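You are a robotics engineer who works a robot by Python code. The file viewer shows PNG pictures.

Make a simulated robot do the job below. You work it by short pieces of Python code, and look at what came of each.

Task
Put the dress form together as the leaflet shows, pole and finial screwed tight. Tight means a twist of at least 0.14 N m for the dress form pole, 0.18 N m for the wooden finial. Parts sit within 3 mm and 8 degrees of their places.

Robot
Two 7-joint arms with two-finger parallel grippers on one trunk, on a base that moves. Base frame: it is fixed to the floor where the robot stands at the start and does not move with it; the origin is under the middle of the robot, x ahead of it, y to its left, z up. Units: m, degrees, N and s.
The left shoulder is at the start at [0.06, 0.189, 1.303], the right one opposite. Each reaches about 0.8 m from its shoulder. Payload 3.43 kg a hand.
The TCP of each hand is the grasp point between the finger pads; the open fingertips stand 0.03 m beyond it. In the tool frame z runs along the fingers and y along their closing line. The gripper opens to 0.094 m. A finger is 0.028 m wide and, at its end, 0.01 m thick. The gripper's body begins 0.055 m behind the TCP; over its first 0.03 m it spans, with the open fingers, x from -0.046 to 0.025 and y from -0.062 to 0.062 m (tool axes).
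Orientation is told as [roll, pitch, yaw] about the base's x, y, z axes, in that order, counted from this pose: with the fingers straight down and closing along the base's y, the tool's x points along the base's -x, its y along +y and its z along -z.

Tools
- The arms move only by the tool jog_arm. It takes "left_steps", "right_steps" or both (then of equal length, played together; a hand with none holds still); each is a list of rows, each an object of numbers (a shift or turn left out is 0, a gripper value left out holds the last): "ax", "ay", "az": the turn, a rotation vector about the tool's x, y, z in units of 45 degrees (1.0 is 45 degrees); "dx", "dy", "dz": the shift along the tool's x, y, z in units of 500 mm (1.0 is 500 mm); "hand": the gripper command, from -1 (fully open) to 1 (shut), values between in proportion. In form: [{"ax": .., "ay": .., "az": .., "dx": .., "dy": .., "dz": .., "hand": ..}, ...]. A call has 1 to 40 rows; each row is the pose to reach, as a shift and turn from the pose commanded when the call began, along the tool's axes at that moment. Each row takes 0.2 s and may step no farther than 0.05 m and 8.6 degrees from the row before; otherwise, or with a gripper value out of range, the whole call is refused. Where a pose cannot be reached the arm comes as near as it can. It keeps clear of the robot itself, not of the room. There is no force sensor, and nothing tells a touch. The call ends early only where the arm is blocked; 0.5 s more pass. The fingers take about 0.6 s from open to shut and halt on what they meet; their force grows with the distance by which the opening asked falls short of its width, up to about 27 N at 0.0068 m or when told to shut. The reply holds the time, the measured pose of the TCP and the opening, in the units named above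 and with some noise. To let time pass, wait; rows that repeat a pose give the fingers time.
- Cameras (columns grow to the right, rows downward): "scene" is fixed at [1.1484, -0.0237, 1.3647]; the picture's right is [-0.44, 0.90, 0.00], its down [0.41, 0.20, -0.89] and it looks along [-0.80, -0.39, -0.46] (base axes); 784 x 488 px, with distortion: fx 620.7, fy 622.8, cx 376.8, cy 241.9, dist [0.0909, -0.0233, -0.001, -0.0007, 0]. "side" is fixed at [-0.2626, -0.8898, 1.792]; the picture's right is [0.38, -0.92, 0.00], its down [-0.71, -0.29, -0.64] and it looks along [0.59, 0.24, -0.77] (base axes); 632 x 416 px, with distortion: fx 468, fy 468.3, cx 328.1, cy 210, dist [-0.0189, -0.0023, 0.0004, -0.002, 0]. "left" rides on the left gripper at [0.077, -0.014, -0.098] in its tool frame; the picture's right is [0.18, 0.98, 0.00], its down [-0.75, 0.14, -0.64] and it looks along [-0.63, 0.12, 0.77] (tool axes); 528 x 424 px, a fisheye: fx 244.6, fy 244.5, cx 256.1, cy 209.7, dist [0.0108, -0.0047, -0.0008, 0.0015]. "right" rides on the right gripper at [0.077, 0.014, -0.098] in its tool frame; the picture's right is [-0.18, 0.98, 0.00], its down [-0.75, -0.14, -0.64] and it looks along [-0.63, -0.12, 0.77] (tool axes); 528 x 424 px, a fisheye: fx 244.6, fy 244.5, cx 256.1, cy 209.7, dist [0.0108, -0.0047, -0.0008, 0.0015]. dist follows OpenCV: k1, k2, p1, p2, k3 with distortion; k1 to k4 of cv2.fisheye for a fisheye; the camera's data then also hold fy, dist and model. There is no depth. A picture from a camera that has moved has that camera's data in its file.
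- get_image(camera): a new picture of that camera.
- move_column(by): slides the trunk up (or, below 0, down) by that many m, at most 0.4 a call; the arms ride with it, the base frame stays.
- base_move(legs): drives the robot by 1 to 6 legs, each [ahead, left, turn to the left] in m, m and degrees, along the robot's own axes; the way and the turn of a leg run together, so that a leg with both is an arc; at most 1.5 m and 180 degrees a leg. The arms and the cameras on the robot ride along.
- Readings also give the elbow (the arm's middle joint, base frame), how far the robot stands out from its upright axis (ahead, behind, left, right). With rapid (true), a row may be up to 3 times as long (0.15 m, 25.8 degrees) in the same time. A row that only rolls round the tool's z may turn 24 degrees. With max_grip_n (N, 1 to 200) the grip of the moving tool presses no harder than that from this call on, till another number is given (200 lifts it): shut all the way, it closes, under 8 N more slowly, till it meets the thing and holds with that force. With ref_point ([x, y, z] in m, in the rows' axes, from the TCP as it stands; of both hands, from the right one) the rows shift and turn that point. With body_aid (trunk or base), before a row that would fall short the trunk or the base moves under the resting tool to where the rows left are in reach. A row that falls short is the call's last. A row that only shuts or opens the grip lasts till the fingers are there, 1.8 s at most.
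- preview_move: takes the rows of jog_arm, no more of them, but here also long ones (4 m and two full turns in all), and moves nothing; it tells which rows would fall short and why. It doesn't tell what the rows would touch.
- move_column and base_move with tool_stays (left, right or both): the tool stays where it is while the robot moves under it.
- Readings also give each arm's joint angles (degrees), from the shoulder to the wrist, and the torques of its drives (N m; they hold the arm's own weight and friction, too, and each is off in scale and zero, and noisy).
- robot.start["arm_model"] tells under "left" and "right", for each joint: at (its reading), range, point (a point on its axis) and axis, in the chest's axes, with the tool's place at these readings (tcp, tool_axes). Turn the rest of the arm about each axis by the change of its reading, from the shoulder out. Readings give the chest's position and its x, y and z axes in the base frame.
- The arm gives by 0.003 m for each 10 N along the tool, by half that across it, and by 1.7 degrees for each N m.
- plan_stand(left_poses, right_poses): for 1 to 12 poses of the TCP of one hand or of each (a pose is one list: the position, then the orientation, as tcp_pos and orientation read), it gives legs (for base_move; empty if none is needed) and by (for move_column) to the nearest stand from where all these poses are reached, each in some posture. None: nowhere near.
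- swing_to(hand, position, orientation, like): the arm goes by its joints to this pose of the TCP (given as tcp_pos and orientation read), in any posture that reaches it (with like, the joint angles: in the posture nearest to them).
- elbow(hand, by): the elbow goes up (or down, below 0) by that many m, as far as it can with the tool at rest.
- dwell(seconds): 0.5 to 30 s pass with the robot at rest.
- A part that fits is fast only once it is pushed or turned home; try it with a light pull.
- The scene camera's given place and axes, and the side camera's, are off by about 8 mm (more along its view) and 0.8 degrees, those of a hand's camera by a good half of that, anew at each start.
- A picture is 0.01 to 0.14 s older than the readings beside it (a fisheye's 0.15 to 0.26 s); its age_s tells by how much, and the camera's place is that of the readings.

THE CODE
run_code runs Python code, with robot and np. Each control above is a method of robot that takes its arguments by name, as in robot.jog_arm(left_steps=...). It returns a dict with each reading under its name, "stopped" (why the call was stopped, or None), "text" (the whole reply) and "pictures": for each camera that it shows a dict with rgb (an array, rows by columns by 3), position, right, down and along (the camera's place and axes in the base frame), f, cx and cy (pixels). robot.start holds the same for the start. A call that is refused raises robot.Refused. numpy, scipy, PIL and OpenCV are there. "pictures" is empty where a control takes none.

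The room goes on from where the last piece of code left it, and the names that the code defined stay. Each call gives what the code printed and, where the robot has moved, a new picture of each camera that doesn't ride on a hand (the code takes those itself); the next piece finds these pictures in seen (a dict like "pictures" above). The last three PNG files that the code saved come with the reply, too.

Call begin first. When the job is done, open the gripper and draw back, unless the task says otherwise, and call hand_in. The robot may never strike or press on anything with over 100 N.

Request:
begin()

```text
The code runs in /workdir/runs/start0.
t: 0.0
left_tcp_pos: [0.3502, -0.0186, 1.1517]
left_orientation: [-0.1, 0.1, 0.0]
left_grip_width: 0.094
left_joint angles: [-35.5, 18.4, 18.2, 108.8, 0.1, 34.5, 35.4]
left_joint torques: [0.28, -11.52, -8.78, -3.29, 0.06, 0.06, 0.03]
left_elbow: [0.1999, 0.089, 1.5597]
right_tcp_pos: [0.2271, -0.347, 1.1026]
right_orientation: [0.1, 0.2, 0.0]
right_grip_width: 0.094
right_joint angles: [43.5, 6.5, 30.5, 131.8, 0.0, 11.2, -43.5]
right_joint torques: [0.05, -5.22, -4.9, -2.52, -0.05, 0.05, -0.05]
right_elbow: [0.1642, -0.2867, 1.5657]
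trunk travel left (down, up): [-0.875, 0.115]
robot x, y, heading: [0.0023, 0.0032, 0.0]
stands out: [0.405, 0.23, 0.279, 0.409]
chest position: [0.0018, -0.0023, 1.3033]
chest axes: [[1.0, 0.0, -0.0008], [0.0, 1.0, 0.0011], [0.0008, -0.0011, 1.0]]
at 0 s; pictures: scene, side
```

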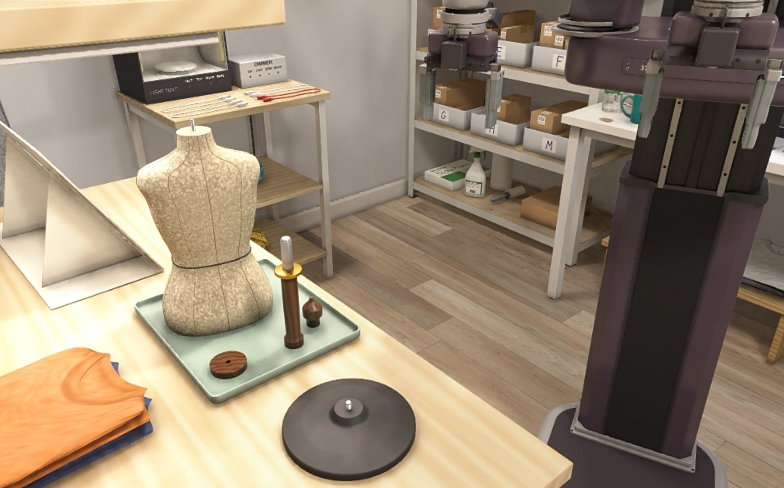

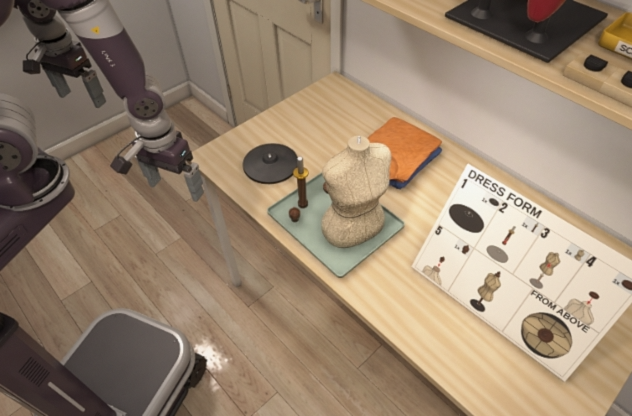

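```python
from PIL import Image
import cv2, json
print(robot.start.keys())
for k,v in robot.start.items():
    if k not in ('pictures','text'): print(k, v)
P=robot.start['pictures']
for c,p in P.items():
    print(c,{k:v for k,v in p.items() if k!='rgb'})
def save(img,name,box=None,s=1):
    im=Image.fromarray(img)
    if box: im=im.crop(box)
    if s!=1: im=im.resize((int(im.width*s),int(im.height*s)),Image.LANCZOS)
    im.save(name)
save(P['side']['rgb'],'a.png',(400,150,632,400),4)
save(P['scene']['rgb'],'b.png',(120,100,440,488),3)
save(P['side']['rgb'],'c.png',(220,110,450,290),4)
```

```text
dict_keys(['stopped', 'text', 't', 'left_tcp_pos', 'left_orientation', 'left_grip_width', 'left_joint angles', 'left_joint torques', 'left_elbow', 'right_tcp_pos', 'right_orientation', 'right_grip_width', 'right_joint angles', 'right_joint torques', 'right_elbow', 'trunk travel left (down, up)', 'robot x, y, heading', 'stands out', 'chest position', 'chest axes', 'pictures', 'arm_model'])
stopped None
t 0.0
left_tcp_pos [0.3502, -0.0186, 1.1517]
left_orientation [-0.1, 0.1, 0.0]
left_grip_width 0.094
left_joint angles [-35.5, 18.4, 18.2, 108.8, 0.1, 34.5, 35.4]
left_joint torques [0.28, -11.52, -8.78, -3.29, 0.06, 0.06, 0.03]
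left_elbow [0.1999, 0.089, 1.5597]
right_tcp_pos [0.2271, -0.347, 1.1026]
right_orientation [0.1, 0.2, 0.0]
right_grip_width 0.094
right_joint angles [43.5, 6.5, 30.5, 131.8, 0.0, 11.2, -43.5]
right_joint torques [0.05, -5.22, -4.9, -2.52, -0.05, 0.05, -0.05]
right_elbow [0.1642, -0.2867, 1.5657]
trunk travel left (down, up) [-0.875, 0.115]
robot x, y, heading [0.0023, 0.0032, 0.0]
stands out [0.405, 0.23, 0.279, 0.409]
chest position [0.0018, -0.0023, 1.3033]
chest axes [[1.0, 0.0, -0.0008], [0.0, 1.0, 0.0011], [0.0008, -0.0011, 1.0]]
arm_model {'left': {'at': [-35.51, 18.39, 18.2, 108.78, 0.06, 34.51, 35.44], 'range': [[-129.0, 129.0], [-18.0, 155.0], [-26.0, 95.0], [2.0, 147.0], [-164.0, 164.0], [-115.0, 55.0], [-172.0, 172.0]], 'point': [[0.059, 0.1901, -0.0998], [0.0589, 0.1902, 0.0002], [0.0995, 0.1613, 0.151], [0.1992, 0.0903, 0.2579], [0.2625, 0.0451, 0.2065], [0.3477, -0.0158, 0.0553], [0.3478, -0.016, -0.0147]], 'axis': [[-0.0008, 0.0011, 1.0], [0.5808, 0.8141, -0.0004], [0.5808, 0.8141, -0.0004], [0.5808, 0.8141, -0.0004], [-0.4633, 0.3309, 0.8221], [0.5801, 0.8145, -0.001], [-0.0022, 0.0027, 1.0]], 'slides': [False, False, False, False, False, False, False], 'tcp': [0.3481, -0.0163, -0.1497], 'tool_axes': [[-1.0, 0.0003, -0.0022], [0.0003, 1.0, -0.0027], [0.0022, -0.0027, -1.0]]}, 'right': {'at': [43.52, 6.53, 30.5, 131.78, 0.0, 11.2, -43.52], 'range': [[-129.0, 129.0], [-18.0, 155.0], [-26.0, 95.0], [2.0, 147.0], [-164.0, 164.0], [-115.0, 55.0], [-172.0, 172.0]], 'point': [[0.059, -0.1875, -0.0993], [0.0589, -0.1874, 0.0007], [0.0719, -0.1997, 0.1584], [0.1612, -0.2845, 0.2644], [0.1981, -0.3196, 0.1864], [0.2241, -0.3444, 0.006], [0.2242, -0.3444, -0.064]], 'axis': [[0.0008, -0.0011, -1.0], [0.6886, 0.7251, -0.0002], [0.6886, 0.7251, -0.0002], [0.6886, 0.7251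, -0.0002], [0.1417, -0.1348, -0.9807], [0.6886, 0.7251, -0.0002], [0.0008, -0.0011, -1.0]], 'slides': [False, False, False, False, False, False, False], 'tcp': [0.2243, -0.3446, -0.199], 'tool_axes': [[-1.0, -0.0001, -0.0008], [-0.0001, 1.0, -0.0011], [0.0008, -0.0011, -1.0]]}}
scene {'position': array([ 1.1484, -0.0237,  1.3647]), 'right': array([-0.4383,  0.8988,  0.    ]), 'down': array([ 0.4114,  0.2006, -0.8891]), 'along': array([-0.7991, -0.3897, -0.4577]), 'f': 620.7, 'cx': 376.8, 'cy': 241.9, 'fy': 622.8, 'dist': array([ 0.0909, -0.0233, -0.001 , -0.0007,  0.    ]), 'model': 'radial', 'age_s': 0.036}
right {'position': array([ 0.1479, -0.3324,  1.1993]), 'right': array([0.1829, 0.9831, 0.0025]), 'down': array([ 0.755 , -0.1421,  0.6403]), 'along': array([ 0.6298, -0.1152, -0.7682]), 'f': 244.6, 'cx': 256.1, 'cy': 209.7, 'fy': 244.5, 'dist': array([ 0.0108, -0.0047, -0.0008,  0.0015]), 'model': 'fisheye', 'age_s': 0.164}
left {'position': array([ 0.2718, -0.0325,  1.2504]), 'right': array([-1.846e-01,  9.828e-01, -5.000e-04]), 'down': array([0.7527, 0.1417, 0.643 ]), 'along': array([ 0.6319,  0.1184, -0.766 ]), 'f': 244.6, 'cx': 256.1, 'cy': 209.7, 'fy': 244.5, 'dist': array([ 0.0108, -0.0047, -0.0008,  0.0015]), 'model': 'fisheye', 'age_s': 0.226}
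side {'position': array([-0.2626, -0.8898,  1.792 ]), 'right': array([ 0.3802, -0.9249,  0.    ]), 'down': array([-0.7089, -0.2914, -0.6423]), 'along': array([ 0.5941,  0.2442, -0.7665]), 'f': 468.0, 'cx': 328.1, 'cy': 210.0, 'fy': 468.3, 'dist': array([-0.0189, -0.0023,  0.0004, -0.002 ,  0.    ]), 'model': 'radial', 'age_s': 0.046}
at 0 s; pictures: a.png, b.png, c.png
```

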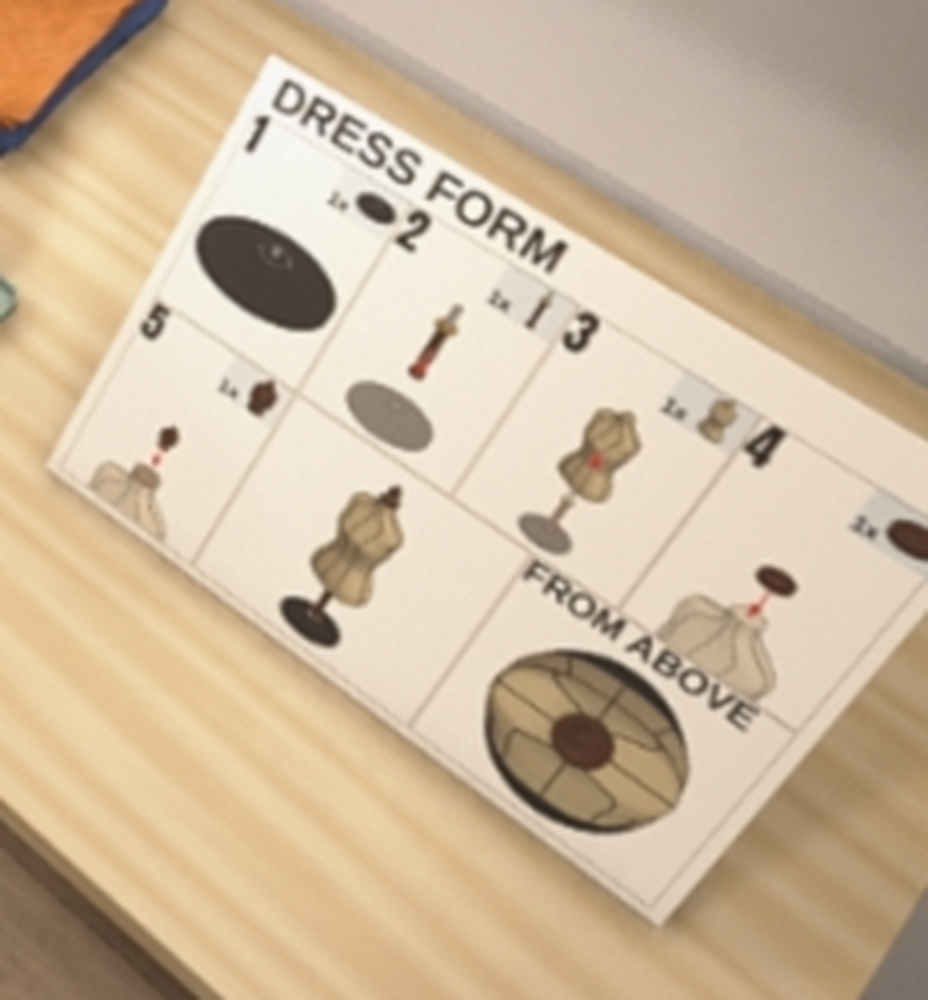

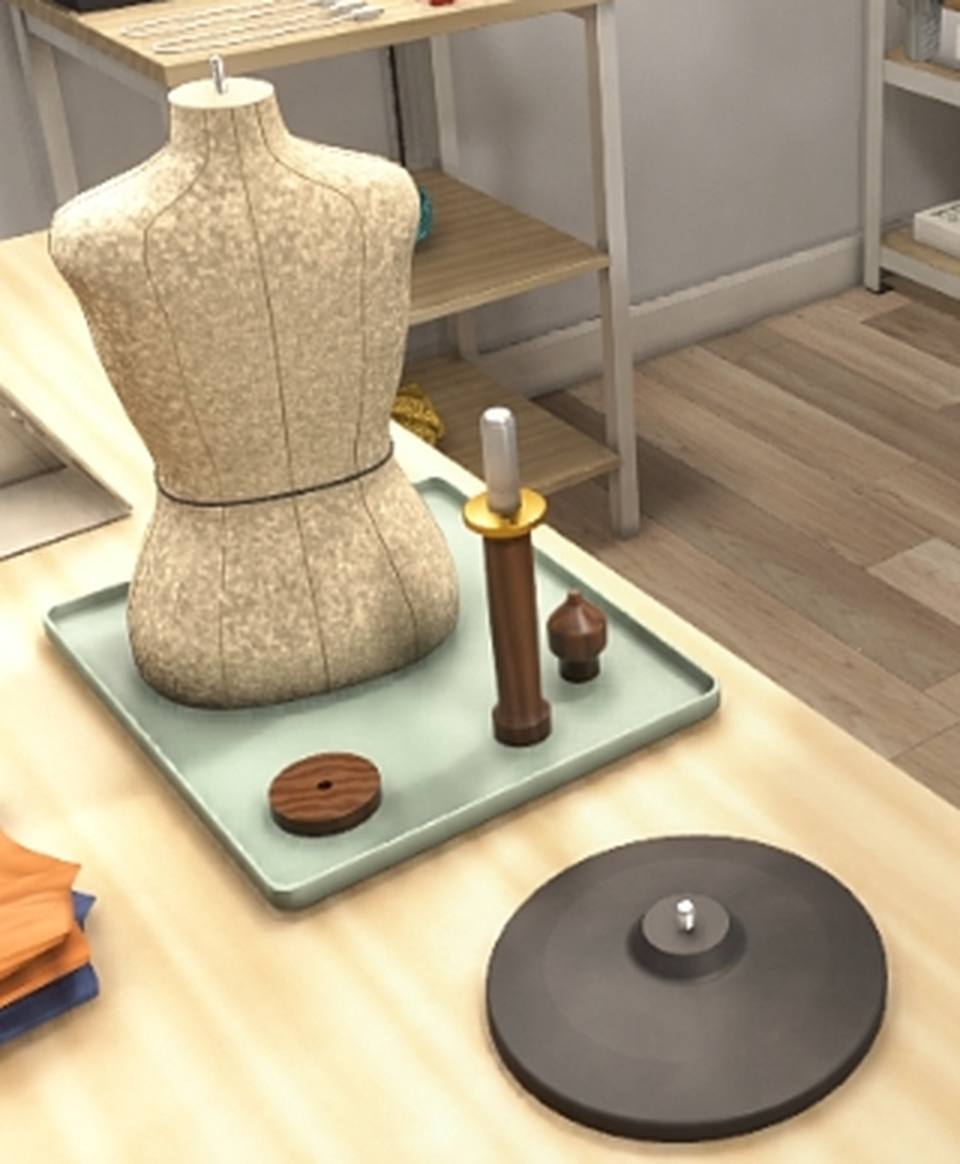

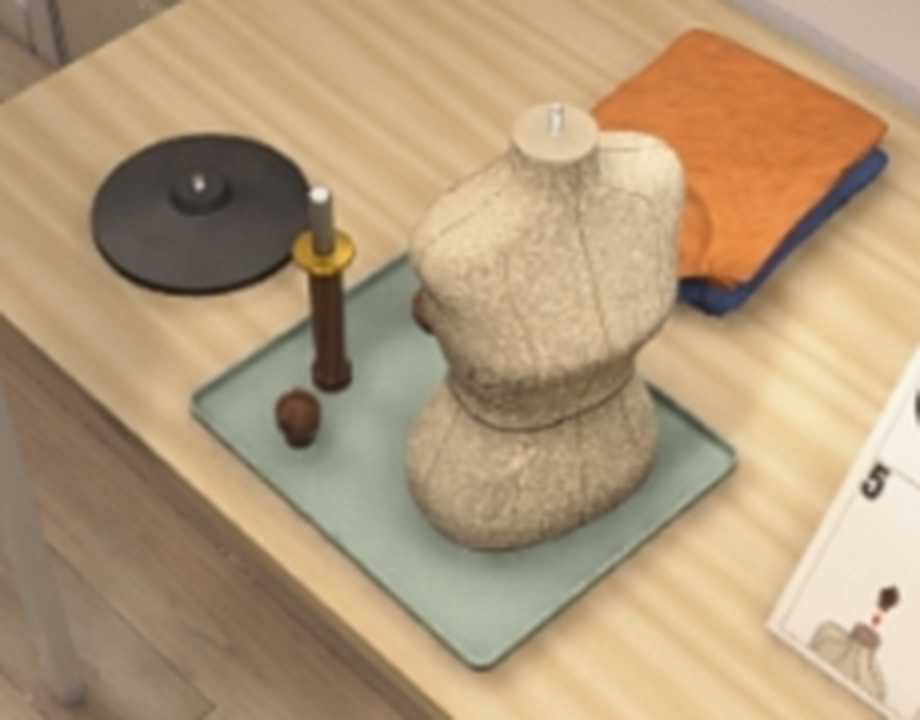

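```python
from scipy.spatial.transform import Rotation as Rot
def Kof(p): return np.array([[p['f'],0,p['cx']],[0,p.get('fy',p['f']),p['cy']],[0,0,1.]])
def Rof(p):
    M=np.array([p['right'],p['down'],p['along']]).T
    u,s,vt=np.linalg.svd(M); return u@vt
def ray(p,uv):
    uv=np.array(uv,float).reshape(-1,1,2)
    if p['model']=='fisheye': n=cv2.fisheye.undistortPoints(uv,Kof(p),np.array(p['dist'],float))
    else: n=cv2.undistortPoints(uv,Kof(p),np.array(p['dist'],float))
    n=n.reshape(-1,2); d=np.c_[n,np.ones(len(n))]@Rof(p).T
    d/=np.linalg.norm(d,axis=1)[:,None]
    return d[0] if len(d)==1 else d
def proj(p,X):
    X=np.array(X,float).reshape(-1,3); c=(X-p['position'])@Rof(p)
    if p['model']=='fisheye':
        r=np.hypot(c[:,0],c[:,1]); th=np.arctan2(r,c[:,2]); k=p['dist']
        td=th*(1+k[0]*th**2+k[1]*th**4+k[2]*th**6+k[3]*th**8)
        uv=np.c_[p['f']*td*c[:,0]/np.maximum(r,1e-12)+p['cx'],p['fy']*td*c[:,1]/np.maximum(r,1e-12)+p['cy']]
    else:
        uv=cv2.projectPoints(c.reshape(-1,1,3),np.zeros(3),np.zeros(3),Kof(p),np.array(p['dist'],float))[0].reshape(-1,2)
    return uv[0] if len(uv)==1 else uv
def tri(obs):
    A=np.zeros((3,3));b=np.zeros(3)
    for p,uv in obs:
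        d=ray(p,uv);M=np.eye(3)-np.outer(d,d);A+=M;b+=M@p['position']
    X=np.linalg.solve(A,b)
    return X,[np.round(proj(p,X)-uv,1).tolist() for p,uv in obs]
def onz(p,uv,z):
    d=ray(p,uv); return p['position']+d*(z-p['position'][2])/d[2]
np.set_printoptions(precision=4,suppress=True,linewidth=160)
sc,sd=P['scene'],P['side']
B=lambda x,y:(120+x/3-.33,100+y/3-.33)
C=lambda x,y:(220+x/4-.37,110+y/4-.37)
pts={'base stud top':(B(685,905),C(198,177)),'pole top':(B(497,414),C(319,194)),'neck stud top':(B(216,58),C(556,106)),'neck top':(B(221,93),C(556,132)),
'finial top':(B(574,594),C(297,395)),'collar':(B(505,511),C(323,250)),'tray c1':(B(718,688),C(193,405)),'tray c2':(B(432,480),C(482,665)),'tray c3':(B(46,615),C(736,457)),
'table corner':((572,463),(191,152))}
for k,(a,b) in pts.items(): print(k,tri([(sc,a),(sd,b)]))
save(P['left']['rgb'],'a.png',None,2);save(P['right']['rgb'],'b.png',None,2)
```

```text
base stud top (array([ 0.6197, -0.3291,  0.8247]), [[-5.1, 0.4], [-2.2, 0.2]])
pole top (array([ 0.5029, -0.4896,  0.9678]), [[-4.7, -0.2], [-2.5, 0.5]])
neck stud top (array([ 0.4789, -0.6508,  1.1118]), [[-4.6, -1.4], [-2.7, 1.2]])
neck top (array([ 0.4779, -0.652 ,  1.0943]), [[-4.6, -1.3], [-2.7, 1.2]])
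finial top (array([ 0.4455, -0.4914,  0.8346]), [[-5.0, 0.1], [-2.9, 0.4]])
collar (array([ 0.5041, -0.4889,  0.9161]), [[-4.9, -0.1], [-2.6, 0.5]])
tray c1 (array([ 0.4396, -0.4107,  0.7949]), [[-5.8, 0.5], [-3.3, 0.2]])
tray c2 (array([ 0.3183, -0.6752,  0.7964]), [[-4.2, -0.3], [-3.0, 0.7]])
tray c3 (array([ 0.5358, -0.7759,  0.7964]), [[-4.4, -0.9], [-2.3, 1.0]])
table corner (array([ 0.5683, -0.0678,  0.79  ]), [[-13.2, 3.1], [-5.1, -1.2]])
at 0 s; pictures: a.png, b.png
```

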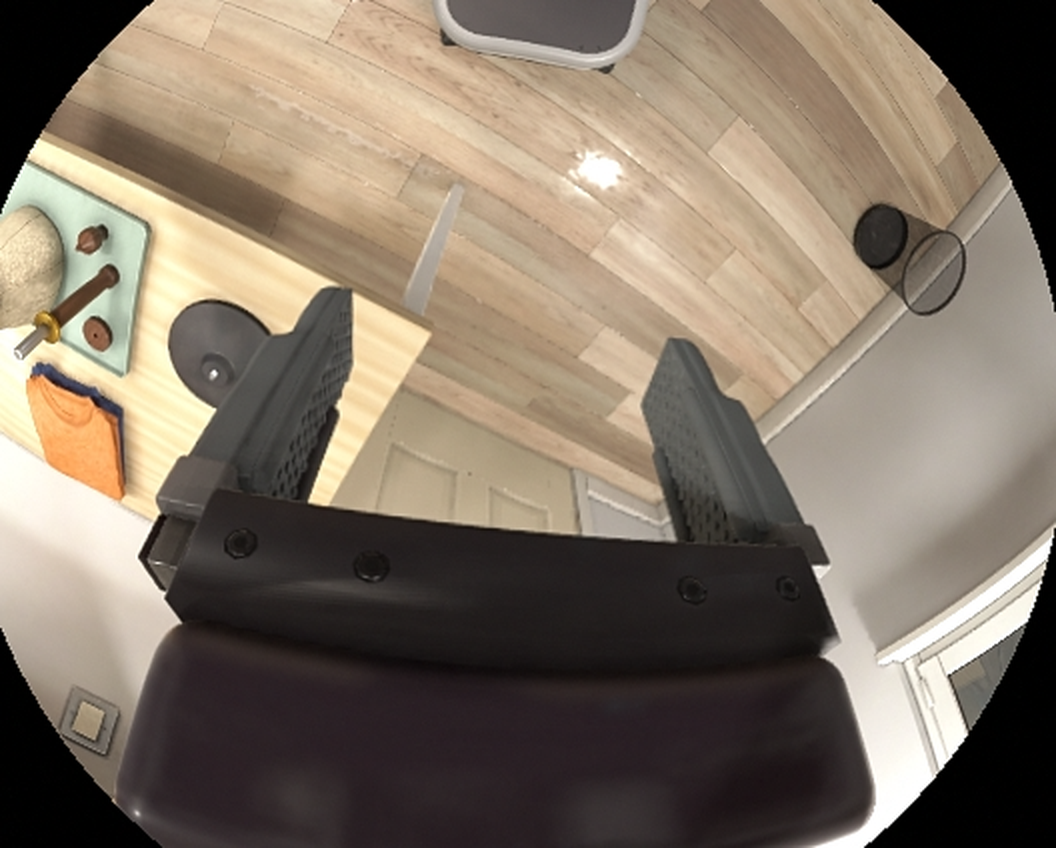

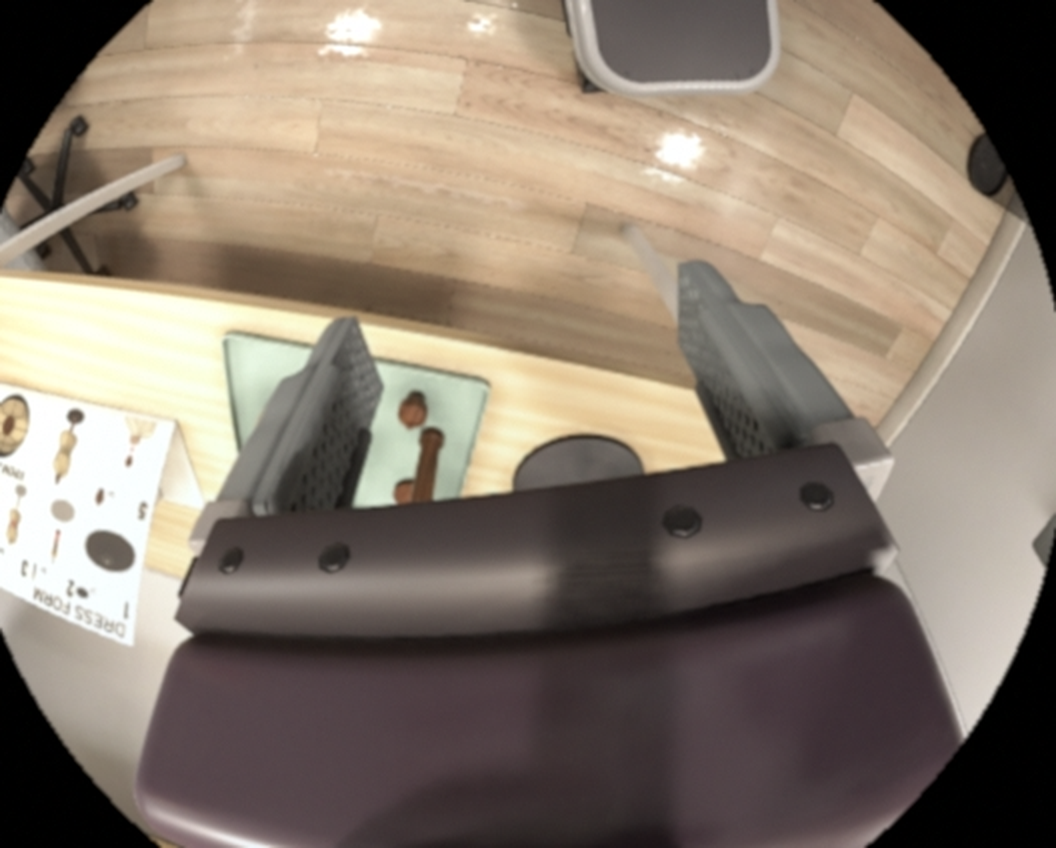

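```python
import time,datetime
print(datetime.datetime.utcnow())
R0=np.diag([-1.,1,-1])
def RofO(o): return Rot.from_euler('xyz',o,degrees=True).as_matrix()@R0
def OofR(R): return Rot.from_matrix(R@R0.T).as_euler('xyz',degrees=True)
zt=0.785
for n,uv in {'near corner':(191,152),'far corner':(335,71),'edge':(470,405),'leaf LL':(412,266),'leaf LR':(565,381),'wall':(440,138)}.items(): print(n,onz(sd,uv,zt))
for n,uv in {'near corner':(572,463),'edge':(300,272),'leafc':(162,271),'leafc2':(52,307)}.items(): print(n,onz(sc,uv,zt))
for z in (1.2,1.25,1.3,1.35):
    print(z,'shelf sc',onz(sc,(285,22),z),onz(sc,(0,50),z),'sd',onz(sd,(378,0),z),onz(sd,(631,130),z))
print(robot.get_image('left').keys())
```

```text
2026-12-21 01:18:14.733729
near corner [ 0.574  -0.0814  0.785 ]
far corner [ 1.156 -0.335  0.785]
edge [ 0.1394 -1.0459  0.785 ]
leaf LL [ 0.4269 -0.8383  0.785 ]
leaf LR [ 0.2669 -1.2278  0.785 ]
wall [ 0.9363 -0.7883  0.785 ]
near corner [ 0.5514 -0.0552  0.785 ]
edge [ 0.3087 -0.5923  0.785 ]
leafc [ 0.4163 -0.8232  0.785 ]
leafc2 [ 0.5853 -0.899   0.785 ]
1.2 shelf sc [ 0.1711 -0.6808  1.2   ] [ 0.5833 -0.8532  1.2   ] sd [ 0.9222 -0.5472  1.2   ] [ 0.6103 -1.1717  1.2   ]
1.25 shelf sc [ 0.4678 -0.4813  1.25  ] [ 0.7548 -0.6014  1.25  ] sd [ 0.8221 -0.5761  1.25  ] [ 0.5365 -1.1479  1.25  ]
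1.3 shelf sc [ 0.7645 -0.2818  1.3   ] [ 0.9264 -0.3495  1.3   ] sd [ 0.722 -0.605  1.3  ] [ 0.4628 -1.1241  1.3   ]
1.35 shelf sc [ 1.0612 -0.0823  1.35  ] [ 1.098  -0.0977  1.35  ] sd [ 0.622 -0.634  1.35 ] [ 0.3891 -1.1003  1.35  ]
Traceback (most recent call last):
  File "code3", line 12, in <module>
    print(robot.get_image('left').keys())
          ~~~~~~~~~~~~~~~^^^^^^^^
TypeError: Robot.__getattr__.<locals>.call() takes 0 positional arguments but 1 was given
at 0 s; pictures: none, as the robot has not moved
```

```python
S={'r':robot.start}
TH=np.radians(-24.6); U=np.array([np.cos(TH),np.sin(TH),0]); V=np.array([-np.sin(TH),np.cos(TH),0]); Z=np.array([0,0,1.])
def W(u,v,z): return u*U+v*V+z*Z
def uvz(X): return np.array([X@U,X@V,X[2]])
def upd(r):
    if 'left_tcp_pos' in r: S['r']=r
    if r.get('stopped'): print('STOPPED:',r['stopped'])
    return r
def pose(h): r=S['r']; return np.array(r[h+'_tcp_pos']),RofO(r[h+'_orientation'])
def show(h=None):
    r=S['r']
    for k in ([h] if h else ['left','right']):
        print(k,'pos',r[k+'_tcp_pos'],'uvz',uvz(np.array(r[k+'_tcp_pos'])),'ori',r[k+'_orientation'],'w',r[k+'_grip_width'],'\n   q',r[k+'_joint angles'],'tq',r[k+'_joint torques'],'elb',r[k+'_elbow'])
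    if not h: print('t',r['t'],'base',r['robot x, y, heading'],'chest',r['chest position'],'trunk',r['trunk travel left (down, up)'],'out',r['stands out'])
def img(c):
    r=robot.get_image(camera=c); upd(r); return r['pictures'][c]
def mkrows(h,way,step=0.03,astep=6.,start=None):
    p0,Rr=start if start is not None else pose(h)
    rows=[];pp,Rp=p0,Rr
    for w in way:
        p=np.array(w[0],float) if w[0] is not None else pp; R=w[1] if w[1] is not None else Rp
        rv=Rot.from_matrix(Rp.T@R).as_rotvec()
        n=int(max(1,np.ceil(np.linalg.norm(p-pp)/step-1e-6),np.ceil(np.degrees(np.linalg.norm(rv))/astep-1e-6)))
        for i in range(1,n+1):
            pi=pp+(p-pp)*i/n; Ri=Rp@Rot.from_rotvec(rv*i/n).as_matrix()
            d=Rr.T@(pi-p0)/0.5; a=np.degrees(Rot.from_matrix(Rr.T@Ri).as_rotvec())/45
            row=dict(dx=d[0],dy=d[1],dz=d[2],ax=a[0],ay=a[1],az=a[2])
            if len(w)>2 and w[2] is not None: row['hand']=w[2]
            rows.append({k:float(v) for k,v in row.items()})
        pp,Rp=p,R
    return rows
def go(h,p=None,R=None,hand=None,step=0.03,astep=6.,**kw):
    rows=mkrows(h,[(p,R,hand)],step,astep)
    return upd(robot.jog_arm(**{h+'_steps':rows},**kw))
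def prev(h,p=None,R=None):
    rows=mkrows(h,[(p,R)],0.05,8.5)
    r=robot.preview_move(**{h+'_steps':rows}); print(r['text']); return r
def grip(h,val,n=1,**kw):
    return upd(robot.jog_arm(**{h+'_steps':[{'hand':float(val)}]*n},**kw))
def hw(w): return float(np.clip(1-2*w/0.094,-1,1))
def base_to(u,v,hd=-24.6):
    x,y,t=S['r']['robot x, y, heading']; T=W(u,v,0); d=T[:2]-[x,y]; t_=np.radians(t)
    a=d[0]*np.cos(t_)+d[1]*np.sin(t_); l=-d[0]*np.sin(t_)+d[1]*np.cos(t_)
    legs=[]
    if np.hypot(a,l)>0.003: legs.append([float(a),float(l),0.])
    if abs(hd-t)>0.5: legs.append([0.,0.,float(hd-t)])
    return upd(robot.base_move(legs=legs))
r=upd(robot.move_column(by=0.1)); show()
r=upd(robot.base_move(legs=[[0,0,-24.6]])); show()
print(r['text'])
```

```text
left pos [0.3508, -0.0194, 1.2519] uvz [0.327  0.1284 1.2519] ori [0.0, 0.2, 0.0] w 0.094 
   q [-35.5, 18.5, 17.7, 108.9, 0.0, 34.8, 35.5] tq [0.19, -11.02, -8.84, -3.19, 0.0, 0.16, 0.06] elb [0.1979, 0.089, 1.6587]
right pos [0.2265, -0.348, 1.2011] uvz [ 0.3508 -0.2221  1.2011] ori [0.1, 0.2, 0.0] w 0.094 
   q [43.6, 6.3, 30.4, 131.8, 0.1, 11.6, -43.7] tq [-0.04, -5.5, -5.09, -2.22, -0.1, 0.12, 0.0] elb [0.1594, -0.2843, 1.6653]
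t 1.7 base [0.0023, 0.0032, 0.0] chest [0.0021, -0.0019, 1.4001] trunk [-0.975, 0.015] out [0.406, 0.23, 0.279, 0.41]
left pos [0.3101, -0.1617, 1.2523] uvz [ 0.3493 -0.0179  1.2523] ori [0.1, -0.1, -24.4] w 0.094 
   q [-35.5, 18.5, 17.7, 109.0, 0.0, 34.9, 35.5] tq [0.55, -11.67, -8.44, -3.16, 0.09, -0.01, -0.01] elb [0.2181, -0.0037, 1.6616]
right pos [0.0609, -0.4109, 1.2023] uvz [ 0.2264 -0.3483  1.2023] ori [0.3, 0.0, -24.5] w 0.094 
   q [43.5, 6.2, 30.4, 131.8, 0.3, 11.6, -43.8] tq [-0.47, -5.34, -4.89, -2.48, -0.11, 0.07, -0.03] elb [0.0269, -0.3277, 1.6662]
t 3.3 base [-0.001, 0.0057, -24.4] chest [-0.0003, -0.0025, 1.4009] trunk [-0.973, 0.017] out [0.405, 0.263, 0.278, 0.41]
t: 3.3
left_tcp_pos: [0.3101, -0.1617, 1.2523]
left_orientation: [0.1, -0.1, -24.4]
left_grip_width: 0.094
left_joint angles: [-35.5, 18.5, 17.7, 109.0, 0.0, 34.9, 35.5]
left_joint torques: [0.55, -11.67, -8.44, -3.16, 0.09, -0.01, -0.01]
left_elbow: [0.2181, -0.0037, 1.6616]
right_tcp_pos: [0.0609, -0.4109, 1.2023]
right_orientation: [0.3, 0.0, -24.5]
right_grip_width: 0.094
right_joint angles: [43.5, 6.2, 30.4, 131.8, 0.3, 11.6, -43.8]
right_joint torques: [-0.47, -5.34, -4.89, -2.48, -0.11, 0.07, -0.03]
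right_elbow: [0.0269, -0.3277, 1.6662]
trunk travel left (down, up): [-0.973, 0.017]
robot x, y, heading: [-0.001, 0.0057, -24.4]
stands out: [0.405, 0.263, 0.278, 0.41]
chest position: [-0.0003, -0.0025, 1.4009]
chest axes: [[0.9102, -0.4141, -0.0005], [0.4141, 0.9102, 0.0016], [-0.0002, -0.0016, 1.0]]
at 3 s; pictures: scene, side
```

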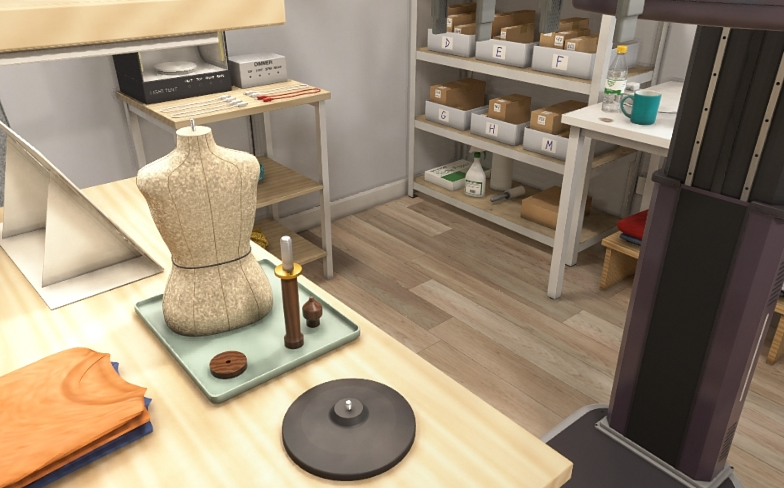

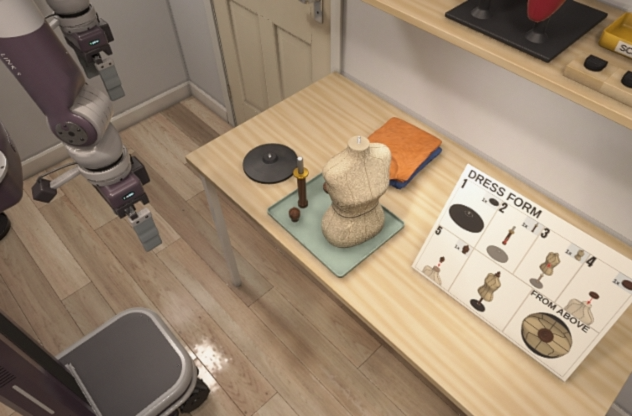

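```python
CAM={'left':np.array([0.077,-0.014,-0.098]),'right':np.array([0.077,0.014,-0.098])}
def Rdown(yaw=0,pitch=0,roll=0):
    # yaw relative to table frame; pitch>0 tilts the fingers ahead
    return Rot.from_euler('z',-24.6+yaw,degrees=True).as_matrix()@Rot.from_euler('y',-pitch,degrees=True).as_matrix()@R0@Rot.from_euler('z',roll,degrees=True).as_matrix()
def lookpose(h,T,dist,yaw,pitch,off=15):
    R=Rdown(yaw,pitch); d=R@np.array([-np.sin(np.radians(off)),0,np.cos(np.radians(off))])
    c=T-d*dist; return c-R@CAM[h],R
base_to(0.16,-0.33); show()
p,R=lookpose('right',W(0.85,-0.79,0.89),0.33,0,30); print(uvz(p),OofR(R))
prev('right',p,R)
```

```text
left pos [0.3228, -0.535, 1.2541] uvz [ 0.5162 -0.3521  1.2541] ori [-0.1, -0.1, -24.2] w 0.094 
   q [-35.4, 18.3, 17.7, 109.1, 0.1, 34.8, 35.3] tq [-0.63, -10.81, -8.9, -3.4, 0.0, -0.01, 0.03] elb [0.2297, -0.3822, 1.6602]
right pos [0.0748, -0.7842, 1.204] uvz [ 0.3945 -0.6819  1.204 ] ori [0.0, 0.0, -24.2] w 0.094 
   q [43.4, 6.1, 30.4, 131.9, 0.0, 11.6, -43.5] tq [0.47, -4.94, -5.07, -2.71, 0.03, 0.06, -0.09] elb [0.042, -0.7045, 1.6685]
t 5.8 base [0.0067, -0.3792, -24.4] chest [0.0108, -0.3771, 1.4022] trunk [-0.973, 0.017] out [0.403, 0.264, 0.281, 0.406]
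[ 0.7323 -0.804   1.077 ] [  0.  -30.  -24.6]
every row is in reach
at 6 s; pictures: scene, side
```

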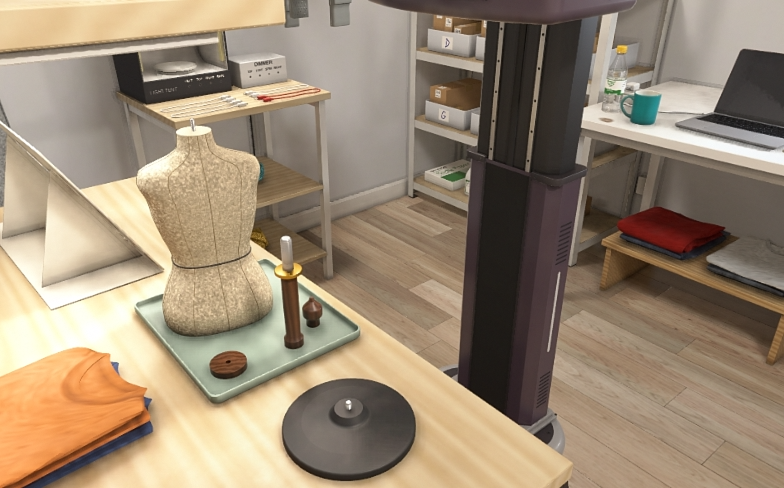

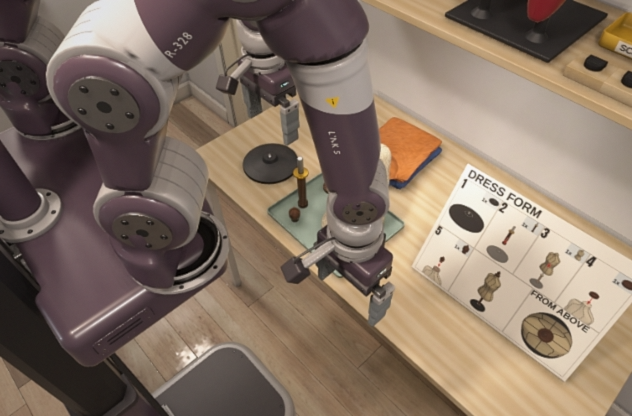

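```python
go('right',p,R); show('right')
L=img('right'); 
def rect(p,O,ex,ey,w,h,res):
    xs=np.arange(0,w,res);ys=np.arange(0,h,res);X,Y=np.meshgrid(xs,ys)
    uv=proj(p,O+X.reshape(-1,1)*ex+Y.reshape(-1,1)*ey).reshape(len(ys),len(xs),2).astype(np.float32)
    return cv2.remap(p['rgb'],uv[...,0],uv[...,1],cv2.INTER_CUBIC)
save(L['rgb'][::-1,::-1],'a.png',None,2.5)
```

```text
right pos [0.332, -1.0408, 1.0743] uvz [ 0.7351 -0.8081  1.0743] ori [0.4, -29.7, -24.7] w 0.094 
   q [35.1, 57.7, 36.5, 46.2, 49.7, 22.0, -78.6] tq [0.08, -13.06, -7.52, -5.83, 0.23, -0.09, -0.1] elb [0.1348, -0.8258, 1.4412]
at 9 s; pictures: scene, side, a.png
```

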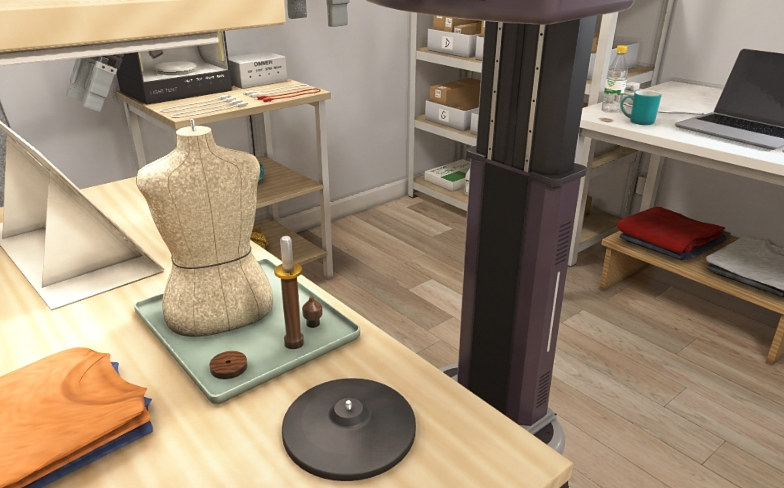

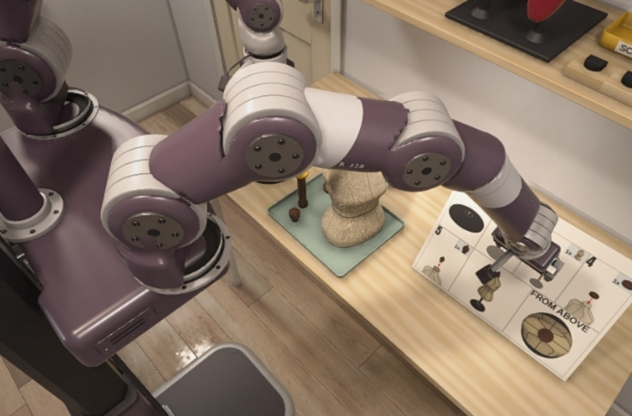

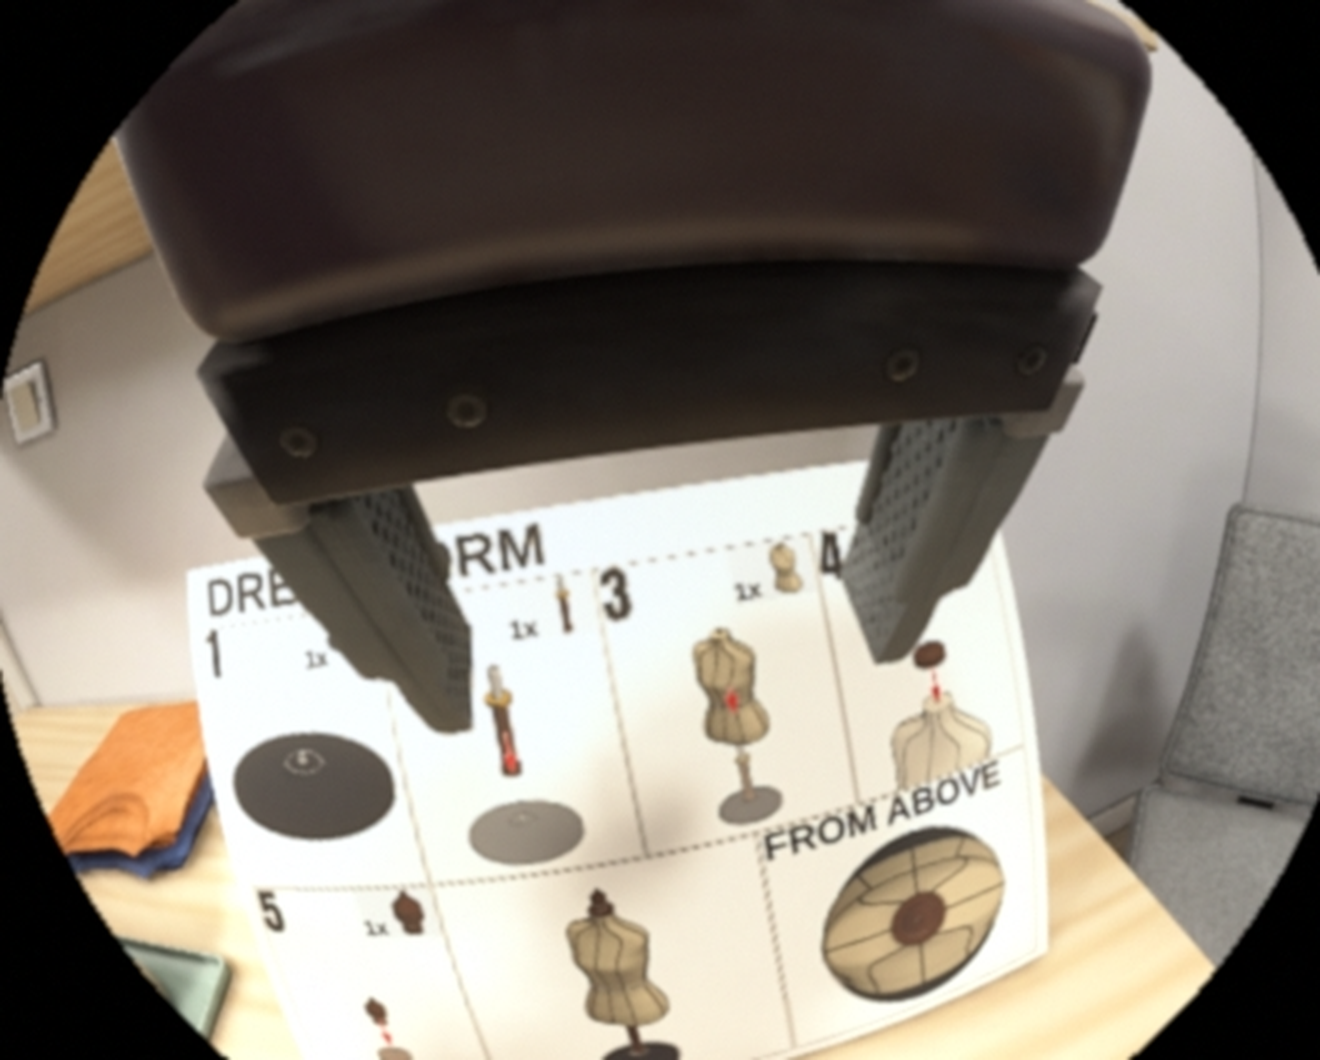

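```python
go('right',W(0.47,-0.62,1.24),Rdown()); 
base_to(0.17,-0.13); show()
for nm,ps in {'pole':[list(W(0.661,-0.235,0.945))+[0,0,-24.6],list(W(0.70,-0.04,0.98))+[0,0,-24.6]],'torso':[list(W(0.706,-0.393,1.09))+[0,0,-24.6],list(W(0.70,-0.04,1.33))+[0,0,-24.6]],'small':[list(W(0.61,-0.26,0.82))+[0,0,-24.6],list(W(0.757,-0.235,0.815))+[0,0,-24.6]]}.items():
    print(nm,robot.plan_stand(right_poses=[[float(x) for x in q] for q in ps])['text'])
```

```text
left pos [0.4159, -0.3532, 1.2519] uvz [ 0.5252 -0.148   1.2519] ori [0.2, 0.0, -24.3] w 0.094 
   q [-35.5, 17.4, 20.0, 107.6, 0.0, 34.9, 35.4] tq [0.35, -11.26, -8.89, -3.15, -0.09, 0.17, 0.1] elb [0.3258, -0.1887, 1.66]
right pos [0.2626, -0.5662, 1.2389] uvz [ 0.4745 -0.4055  1.2389] ori [0.0, -0.1, -25.0] w 0.094 
   q [19.8, 2.1, 28.2, 126.9, -0.8, 22.5, -18.4] tq [-0.24, -5.51, -5.4, -3.44, 0.04, 0.09, -0.1] elb [0.1645, -0.4625, 1.6831]
t 14.6 base [0.1032, -0.1851, -24.3] chest [0.1032, -0.1935, 1.403] trunk [-0.975, 0.015] out [0.405, 0.264, 0.275, 0.343]
pole legs: [[0.075, 0.075, 0.0], [0.0, 0.0, 15.0]]
by: 0.0
torso legs: [[0.075, 0.15, 0.0], [0.0, 0.0, 15.0]]
by: 0.0
small legs: [[0.15, 0.0, 0.0]]
by: -0.1
at 15 s; pictures: scene, side
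```

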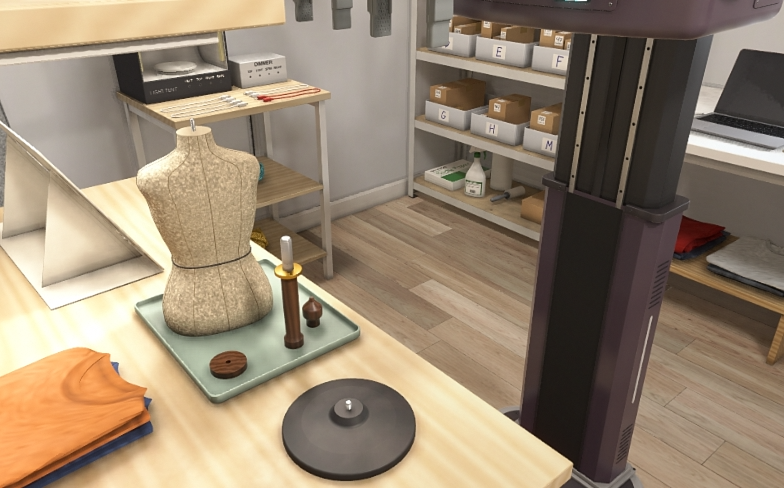

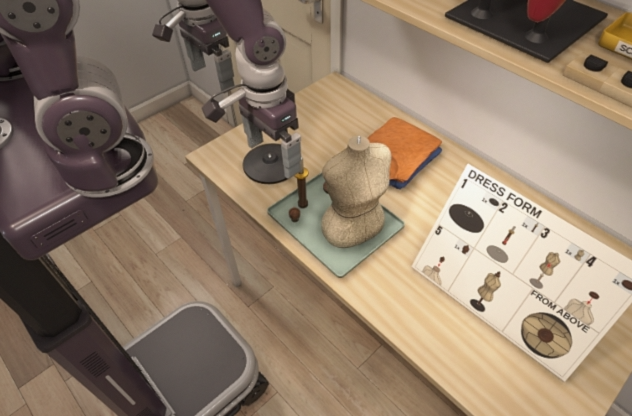

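```python
sd=seen['side']; sc=seen['scene']
print('leg foot',uvz(onz(sd,(236,284),0)))
for z in (0.05,0.2,0.25,0.3): print(z,[uvz(onz(sd,uv,z)) for uv in [(205,303),(230,328),(255,362),(268,383)]])
AM=robot.start['arm_model']
def chest(r=None):
    r=r or S['r']; return np.array(r['chest position']),np.array(r['chest axes']).T
def fk(h,q,ch=None,full=False):
    m=AM[h]; R=np.eye(3); t=np.zeros(3); pts=[];axs=[]
    for i in range(7):
        a=np.array(m['axis'][i]);a=a/np.linalg.norm(a);pt=np.array(m['point'][i])
        pts.append(R@pt+t);axs.append(R@a)
        Ri=Rot.from_rotvec(a*np.radians(q[i]-m['at'][i])).as_matrix()
        t=R@(pt-Ri@pt)+t; R=R@Ri
    c,Rc=ch if ch is not None else chest()
    p=Rc@(R@np.array(m['tcp'])+t)+c; Rt=Rc@R@np.array(m['tool_axes']).T
    if full: return p,Rt,np.array(pts)@Rc.T+c,np.array(axs)@Rc.T
    return p,Rt
print(S['r']['chest axes'])
for T in (False,True):
    c,Rc=chest()
    if T: Rc=Rc.T
    for h in ('left','right'):
        p,R=fk(h,S['r'][h+'_joint angles'],(c,Rc)); print(T,h,p,OofR(R),pose(h)[0])
```

```text
leg foot [0.5694 0.1452 0.    ]
0.05 [array([0.4089, 0.1291, 0.05  ]), array([ 0.4194, -0.0343,  0.05  ]), array([ 0.4072, -0.2147,  0.05  ]), array([ 0.3936, -0.3118,  0.05  ])]
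0.2 [array([0.385 , 0.0389, 0.2   ]), array([ 0.3946, -0.1104,  0.2   ]), array([ 0.3835, -0.2753,  0.2   ]), array([ 0.371, -0.364,  0.2  ])]
0.25 [array([0.3771, 0.0088, 0.25  ]), array([ 0.3864, -0.1358,  0.25  ]), array([ 0.3756, -0.2955,  0.25  ]), array([ 0.3635, -0.3814,  0.25  ])]
0.3 [array([ 0.3691, -0.0212,  0.3   ]), array([ 0.3781, -0.1611,  0.3   ]), array([ 0.3677, -0.3157,  0.3   ]), array([ 0.356 , -0.3988,  0.3   ])]
[[0.9112, -0.4119, -0.0011], [0.4119, 0.9112, 0.0043], [-0.0008, -0.0044, 1.0]]
False left [ 0.414  -0.3511  1.2531] [  0.1322  -0.0667 -24.4218] [ 0.4159 -0.3532  1.2519]
False right [ 0.2612 -0.5655  1.2398] [ -0.2073  -0.1755 -24.9809] [ 0.2626 -0.5662  1.2389]
True left [ 0.4274 -0.0655  1.2534] [-0.3665 -0.0852 24.229 ] [ 0.4159 -0.3532  1.2519]
True right [ 0.4875 -0.3219  1.2423] [-0.7058 -0.1988 23.6708] [ 0.2626 -0.5662  1.2389]
at 15 s; pictures: none, as the robot has not moved
```

```python
base_to(0.265,0.01)
upd(robot.move_column(by=-0.12)) if False else None
show()
```

```text
left pos [0.5629, -0.2638, 1.2519] uvz [ 0.6216 -0.0055  1.2519] ori [-0.1, 0.0, -24.3] w 0.094 
   q [-35.5, 17.4, 20.0, 107.6, 0.0, 34.9, 35.4] tq [-0.52, -10.67, -8.72, -3.65, 0.06, 0.08, 0.06] elb [0.4667, -0.1063, 1.6596]
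right pos [0.4084, -0.4785, 1.2394] uvz [ 0.5705 -0.2651  1.2394] ori [-0.4, -0.1, -24.8] w 0.094 
   q [19.8, 2.1, 28.2, 126.9, -0.8, 22.5, -18.4] tq [0.58, -4.99, -5.22, -3.71, -0.06, 0.05, -0.08] elb [0.307, -0.381, 1.6837]
t 16.6 base [0.2491, -0.1036, -24.2] chest [0.2503, -0.1047, 1.4039] trunk [-0.975, 0.015] out [0.407, 0.243, 0.281, 0.338]
at 17 s; pictures: scene, side
```

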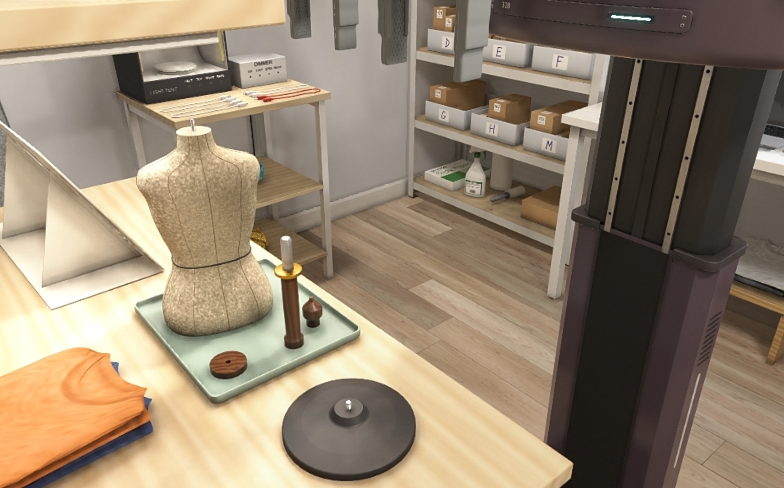

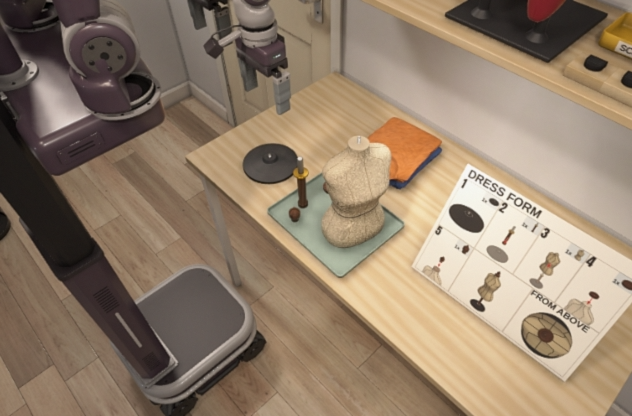

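```python
go('right',W(0.52,-0.27,1.28),Rdown())
upd(robot.move_column(by=-0.13))
go('left',W(0.70,-0.04,0.93),Rdown(),step=0.03)
A=[]
for i in range(10):
    r=robot.get_image(camera='left'); 
    if i==0: print(r.keys(), r['text'])
    p=r['pictures']['left']; A.append(np.r_[p['position'],p['along'],p['right']])
A=np.array(A);print(A.mean(0),A.std(0))
A=[]
for i in range(8):
    r=upd(robot.dwell(seconds=0.5)); A.append(np.r_[r['left_tcp_pos'],r['left_orientation'],r['left_joint angles'],r['left_joint torques'],r['chest position']])
A=np.array(A);print(A.mean(0),A.std(0))
save(p['rgb'][::-1,::-1],'a.png',None,2.5);show()
```

```text
dict_keys(['stopped', 'text', 'taken', 'pictures']) taken
[ 0.5435 -0.3107  1.0299  0.623  -0.1498 -0.7678  0.237   0.9715  0.0027] [0. 0. 0. 0. 0. 0. 0. 0. 0.]
[  0.619   -0.3274   0.9305   0.       0.1    -24.3    -32.9     55.5     21.8     77.4      0.      25.3     32.9      0.1487 -16.17    -9.5587  -2.9525
   0.0262   0.075    0.0338   0.2489  -0.1056   1.2744] [0.0004 0.0004 0.0004 0.     0.     0.     0.     0.     0.     0.     0.     0.     0.     0.1397 0.2646 0.1545 0.2348 0.0308 0.0427 0.0464 0.0001 0.
 0.    ]
left pos [0.6192, -0.3273, 0.9303] uvz [ 0.6992 -0.0398  0.9303] ori [0.0, 0.1, -24.3] w 0.094 
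   q [-32.9, 55.5, 21.8, 77.4, 0.0, 25.3, 32.9] tq [0.14, -16.39, -9.77, -2.89, 0.05, -0.01, 0.02] elb [0.5358, -0.2029, 1.3626]
right pos [0.3575, -0.4626, 1.1502] uvz [ 0.5176 -0.2718  1.1502] ori [0.1, 0.2, -24.8] w 0.094 
   q [26.2, -10.1, 24.7, 136.2, 0.0, 29.3, -25.6] tq [0.11, -3.11, -4.62, -4.18, -0.03, 0.05, -0.06] elb [0.2522, -0.3384, 1.5752]
t 25.9 base [0.249, -0.1036, -24.2] chest [0.2489, -0.1056, 1.2744] trunk [-0.845, 0.145] out [0.485, 0.243, 0.278, 0.344]
at 26 s; pictures: scene, side, a.png
```

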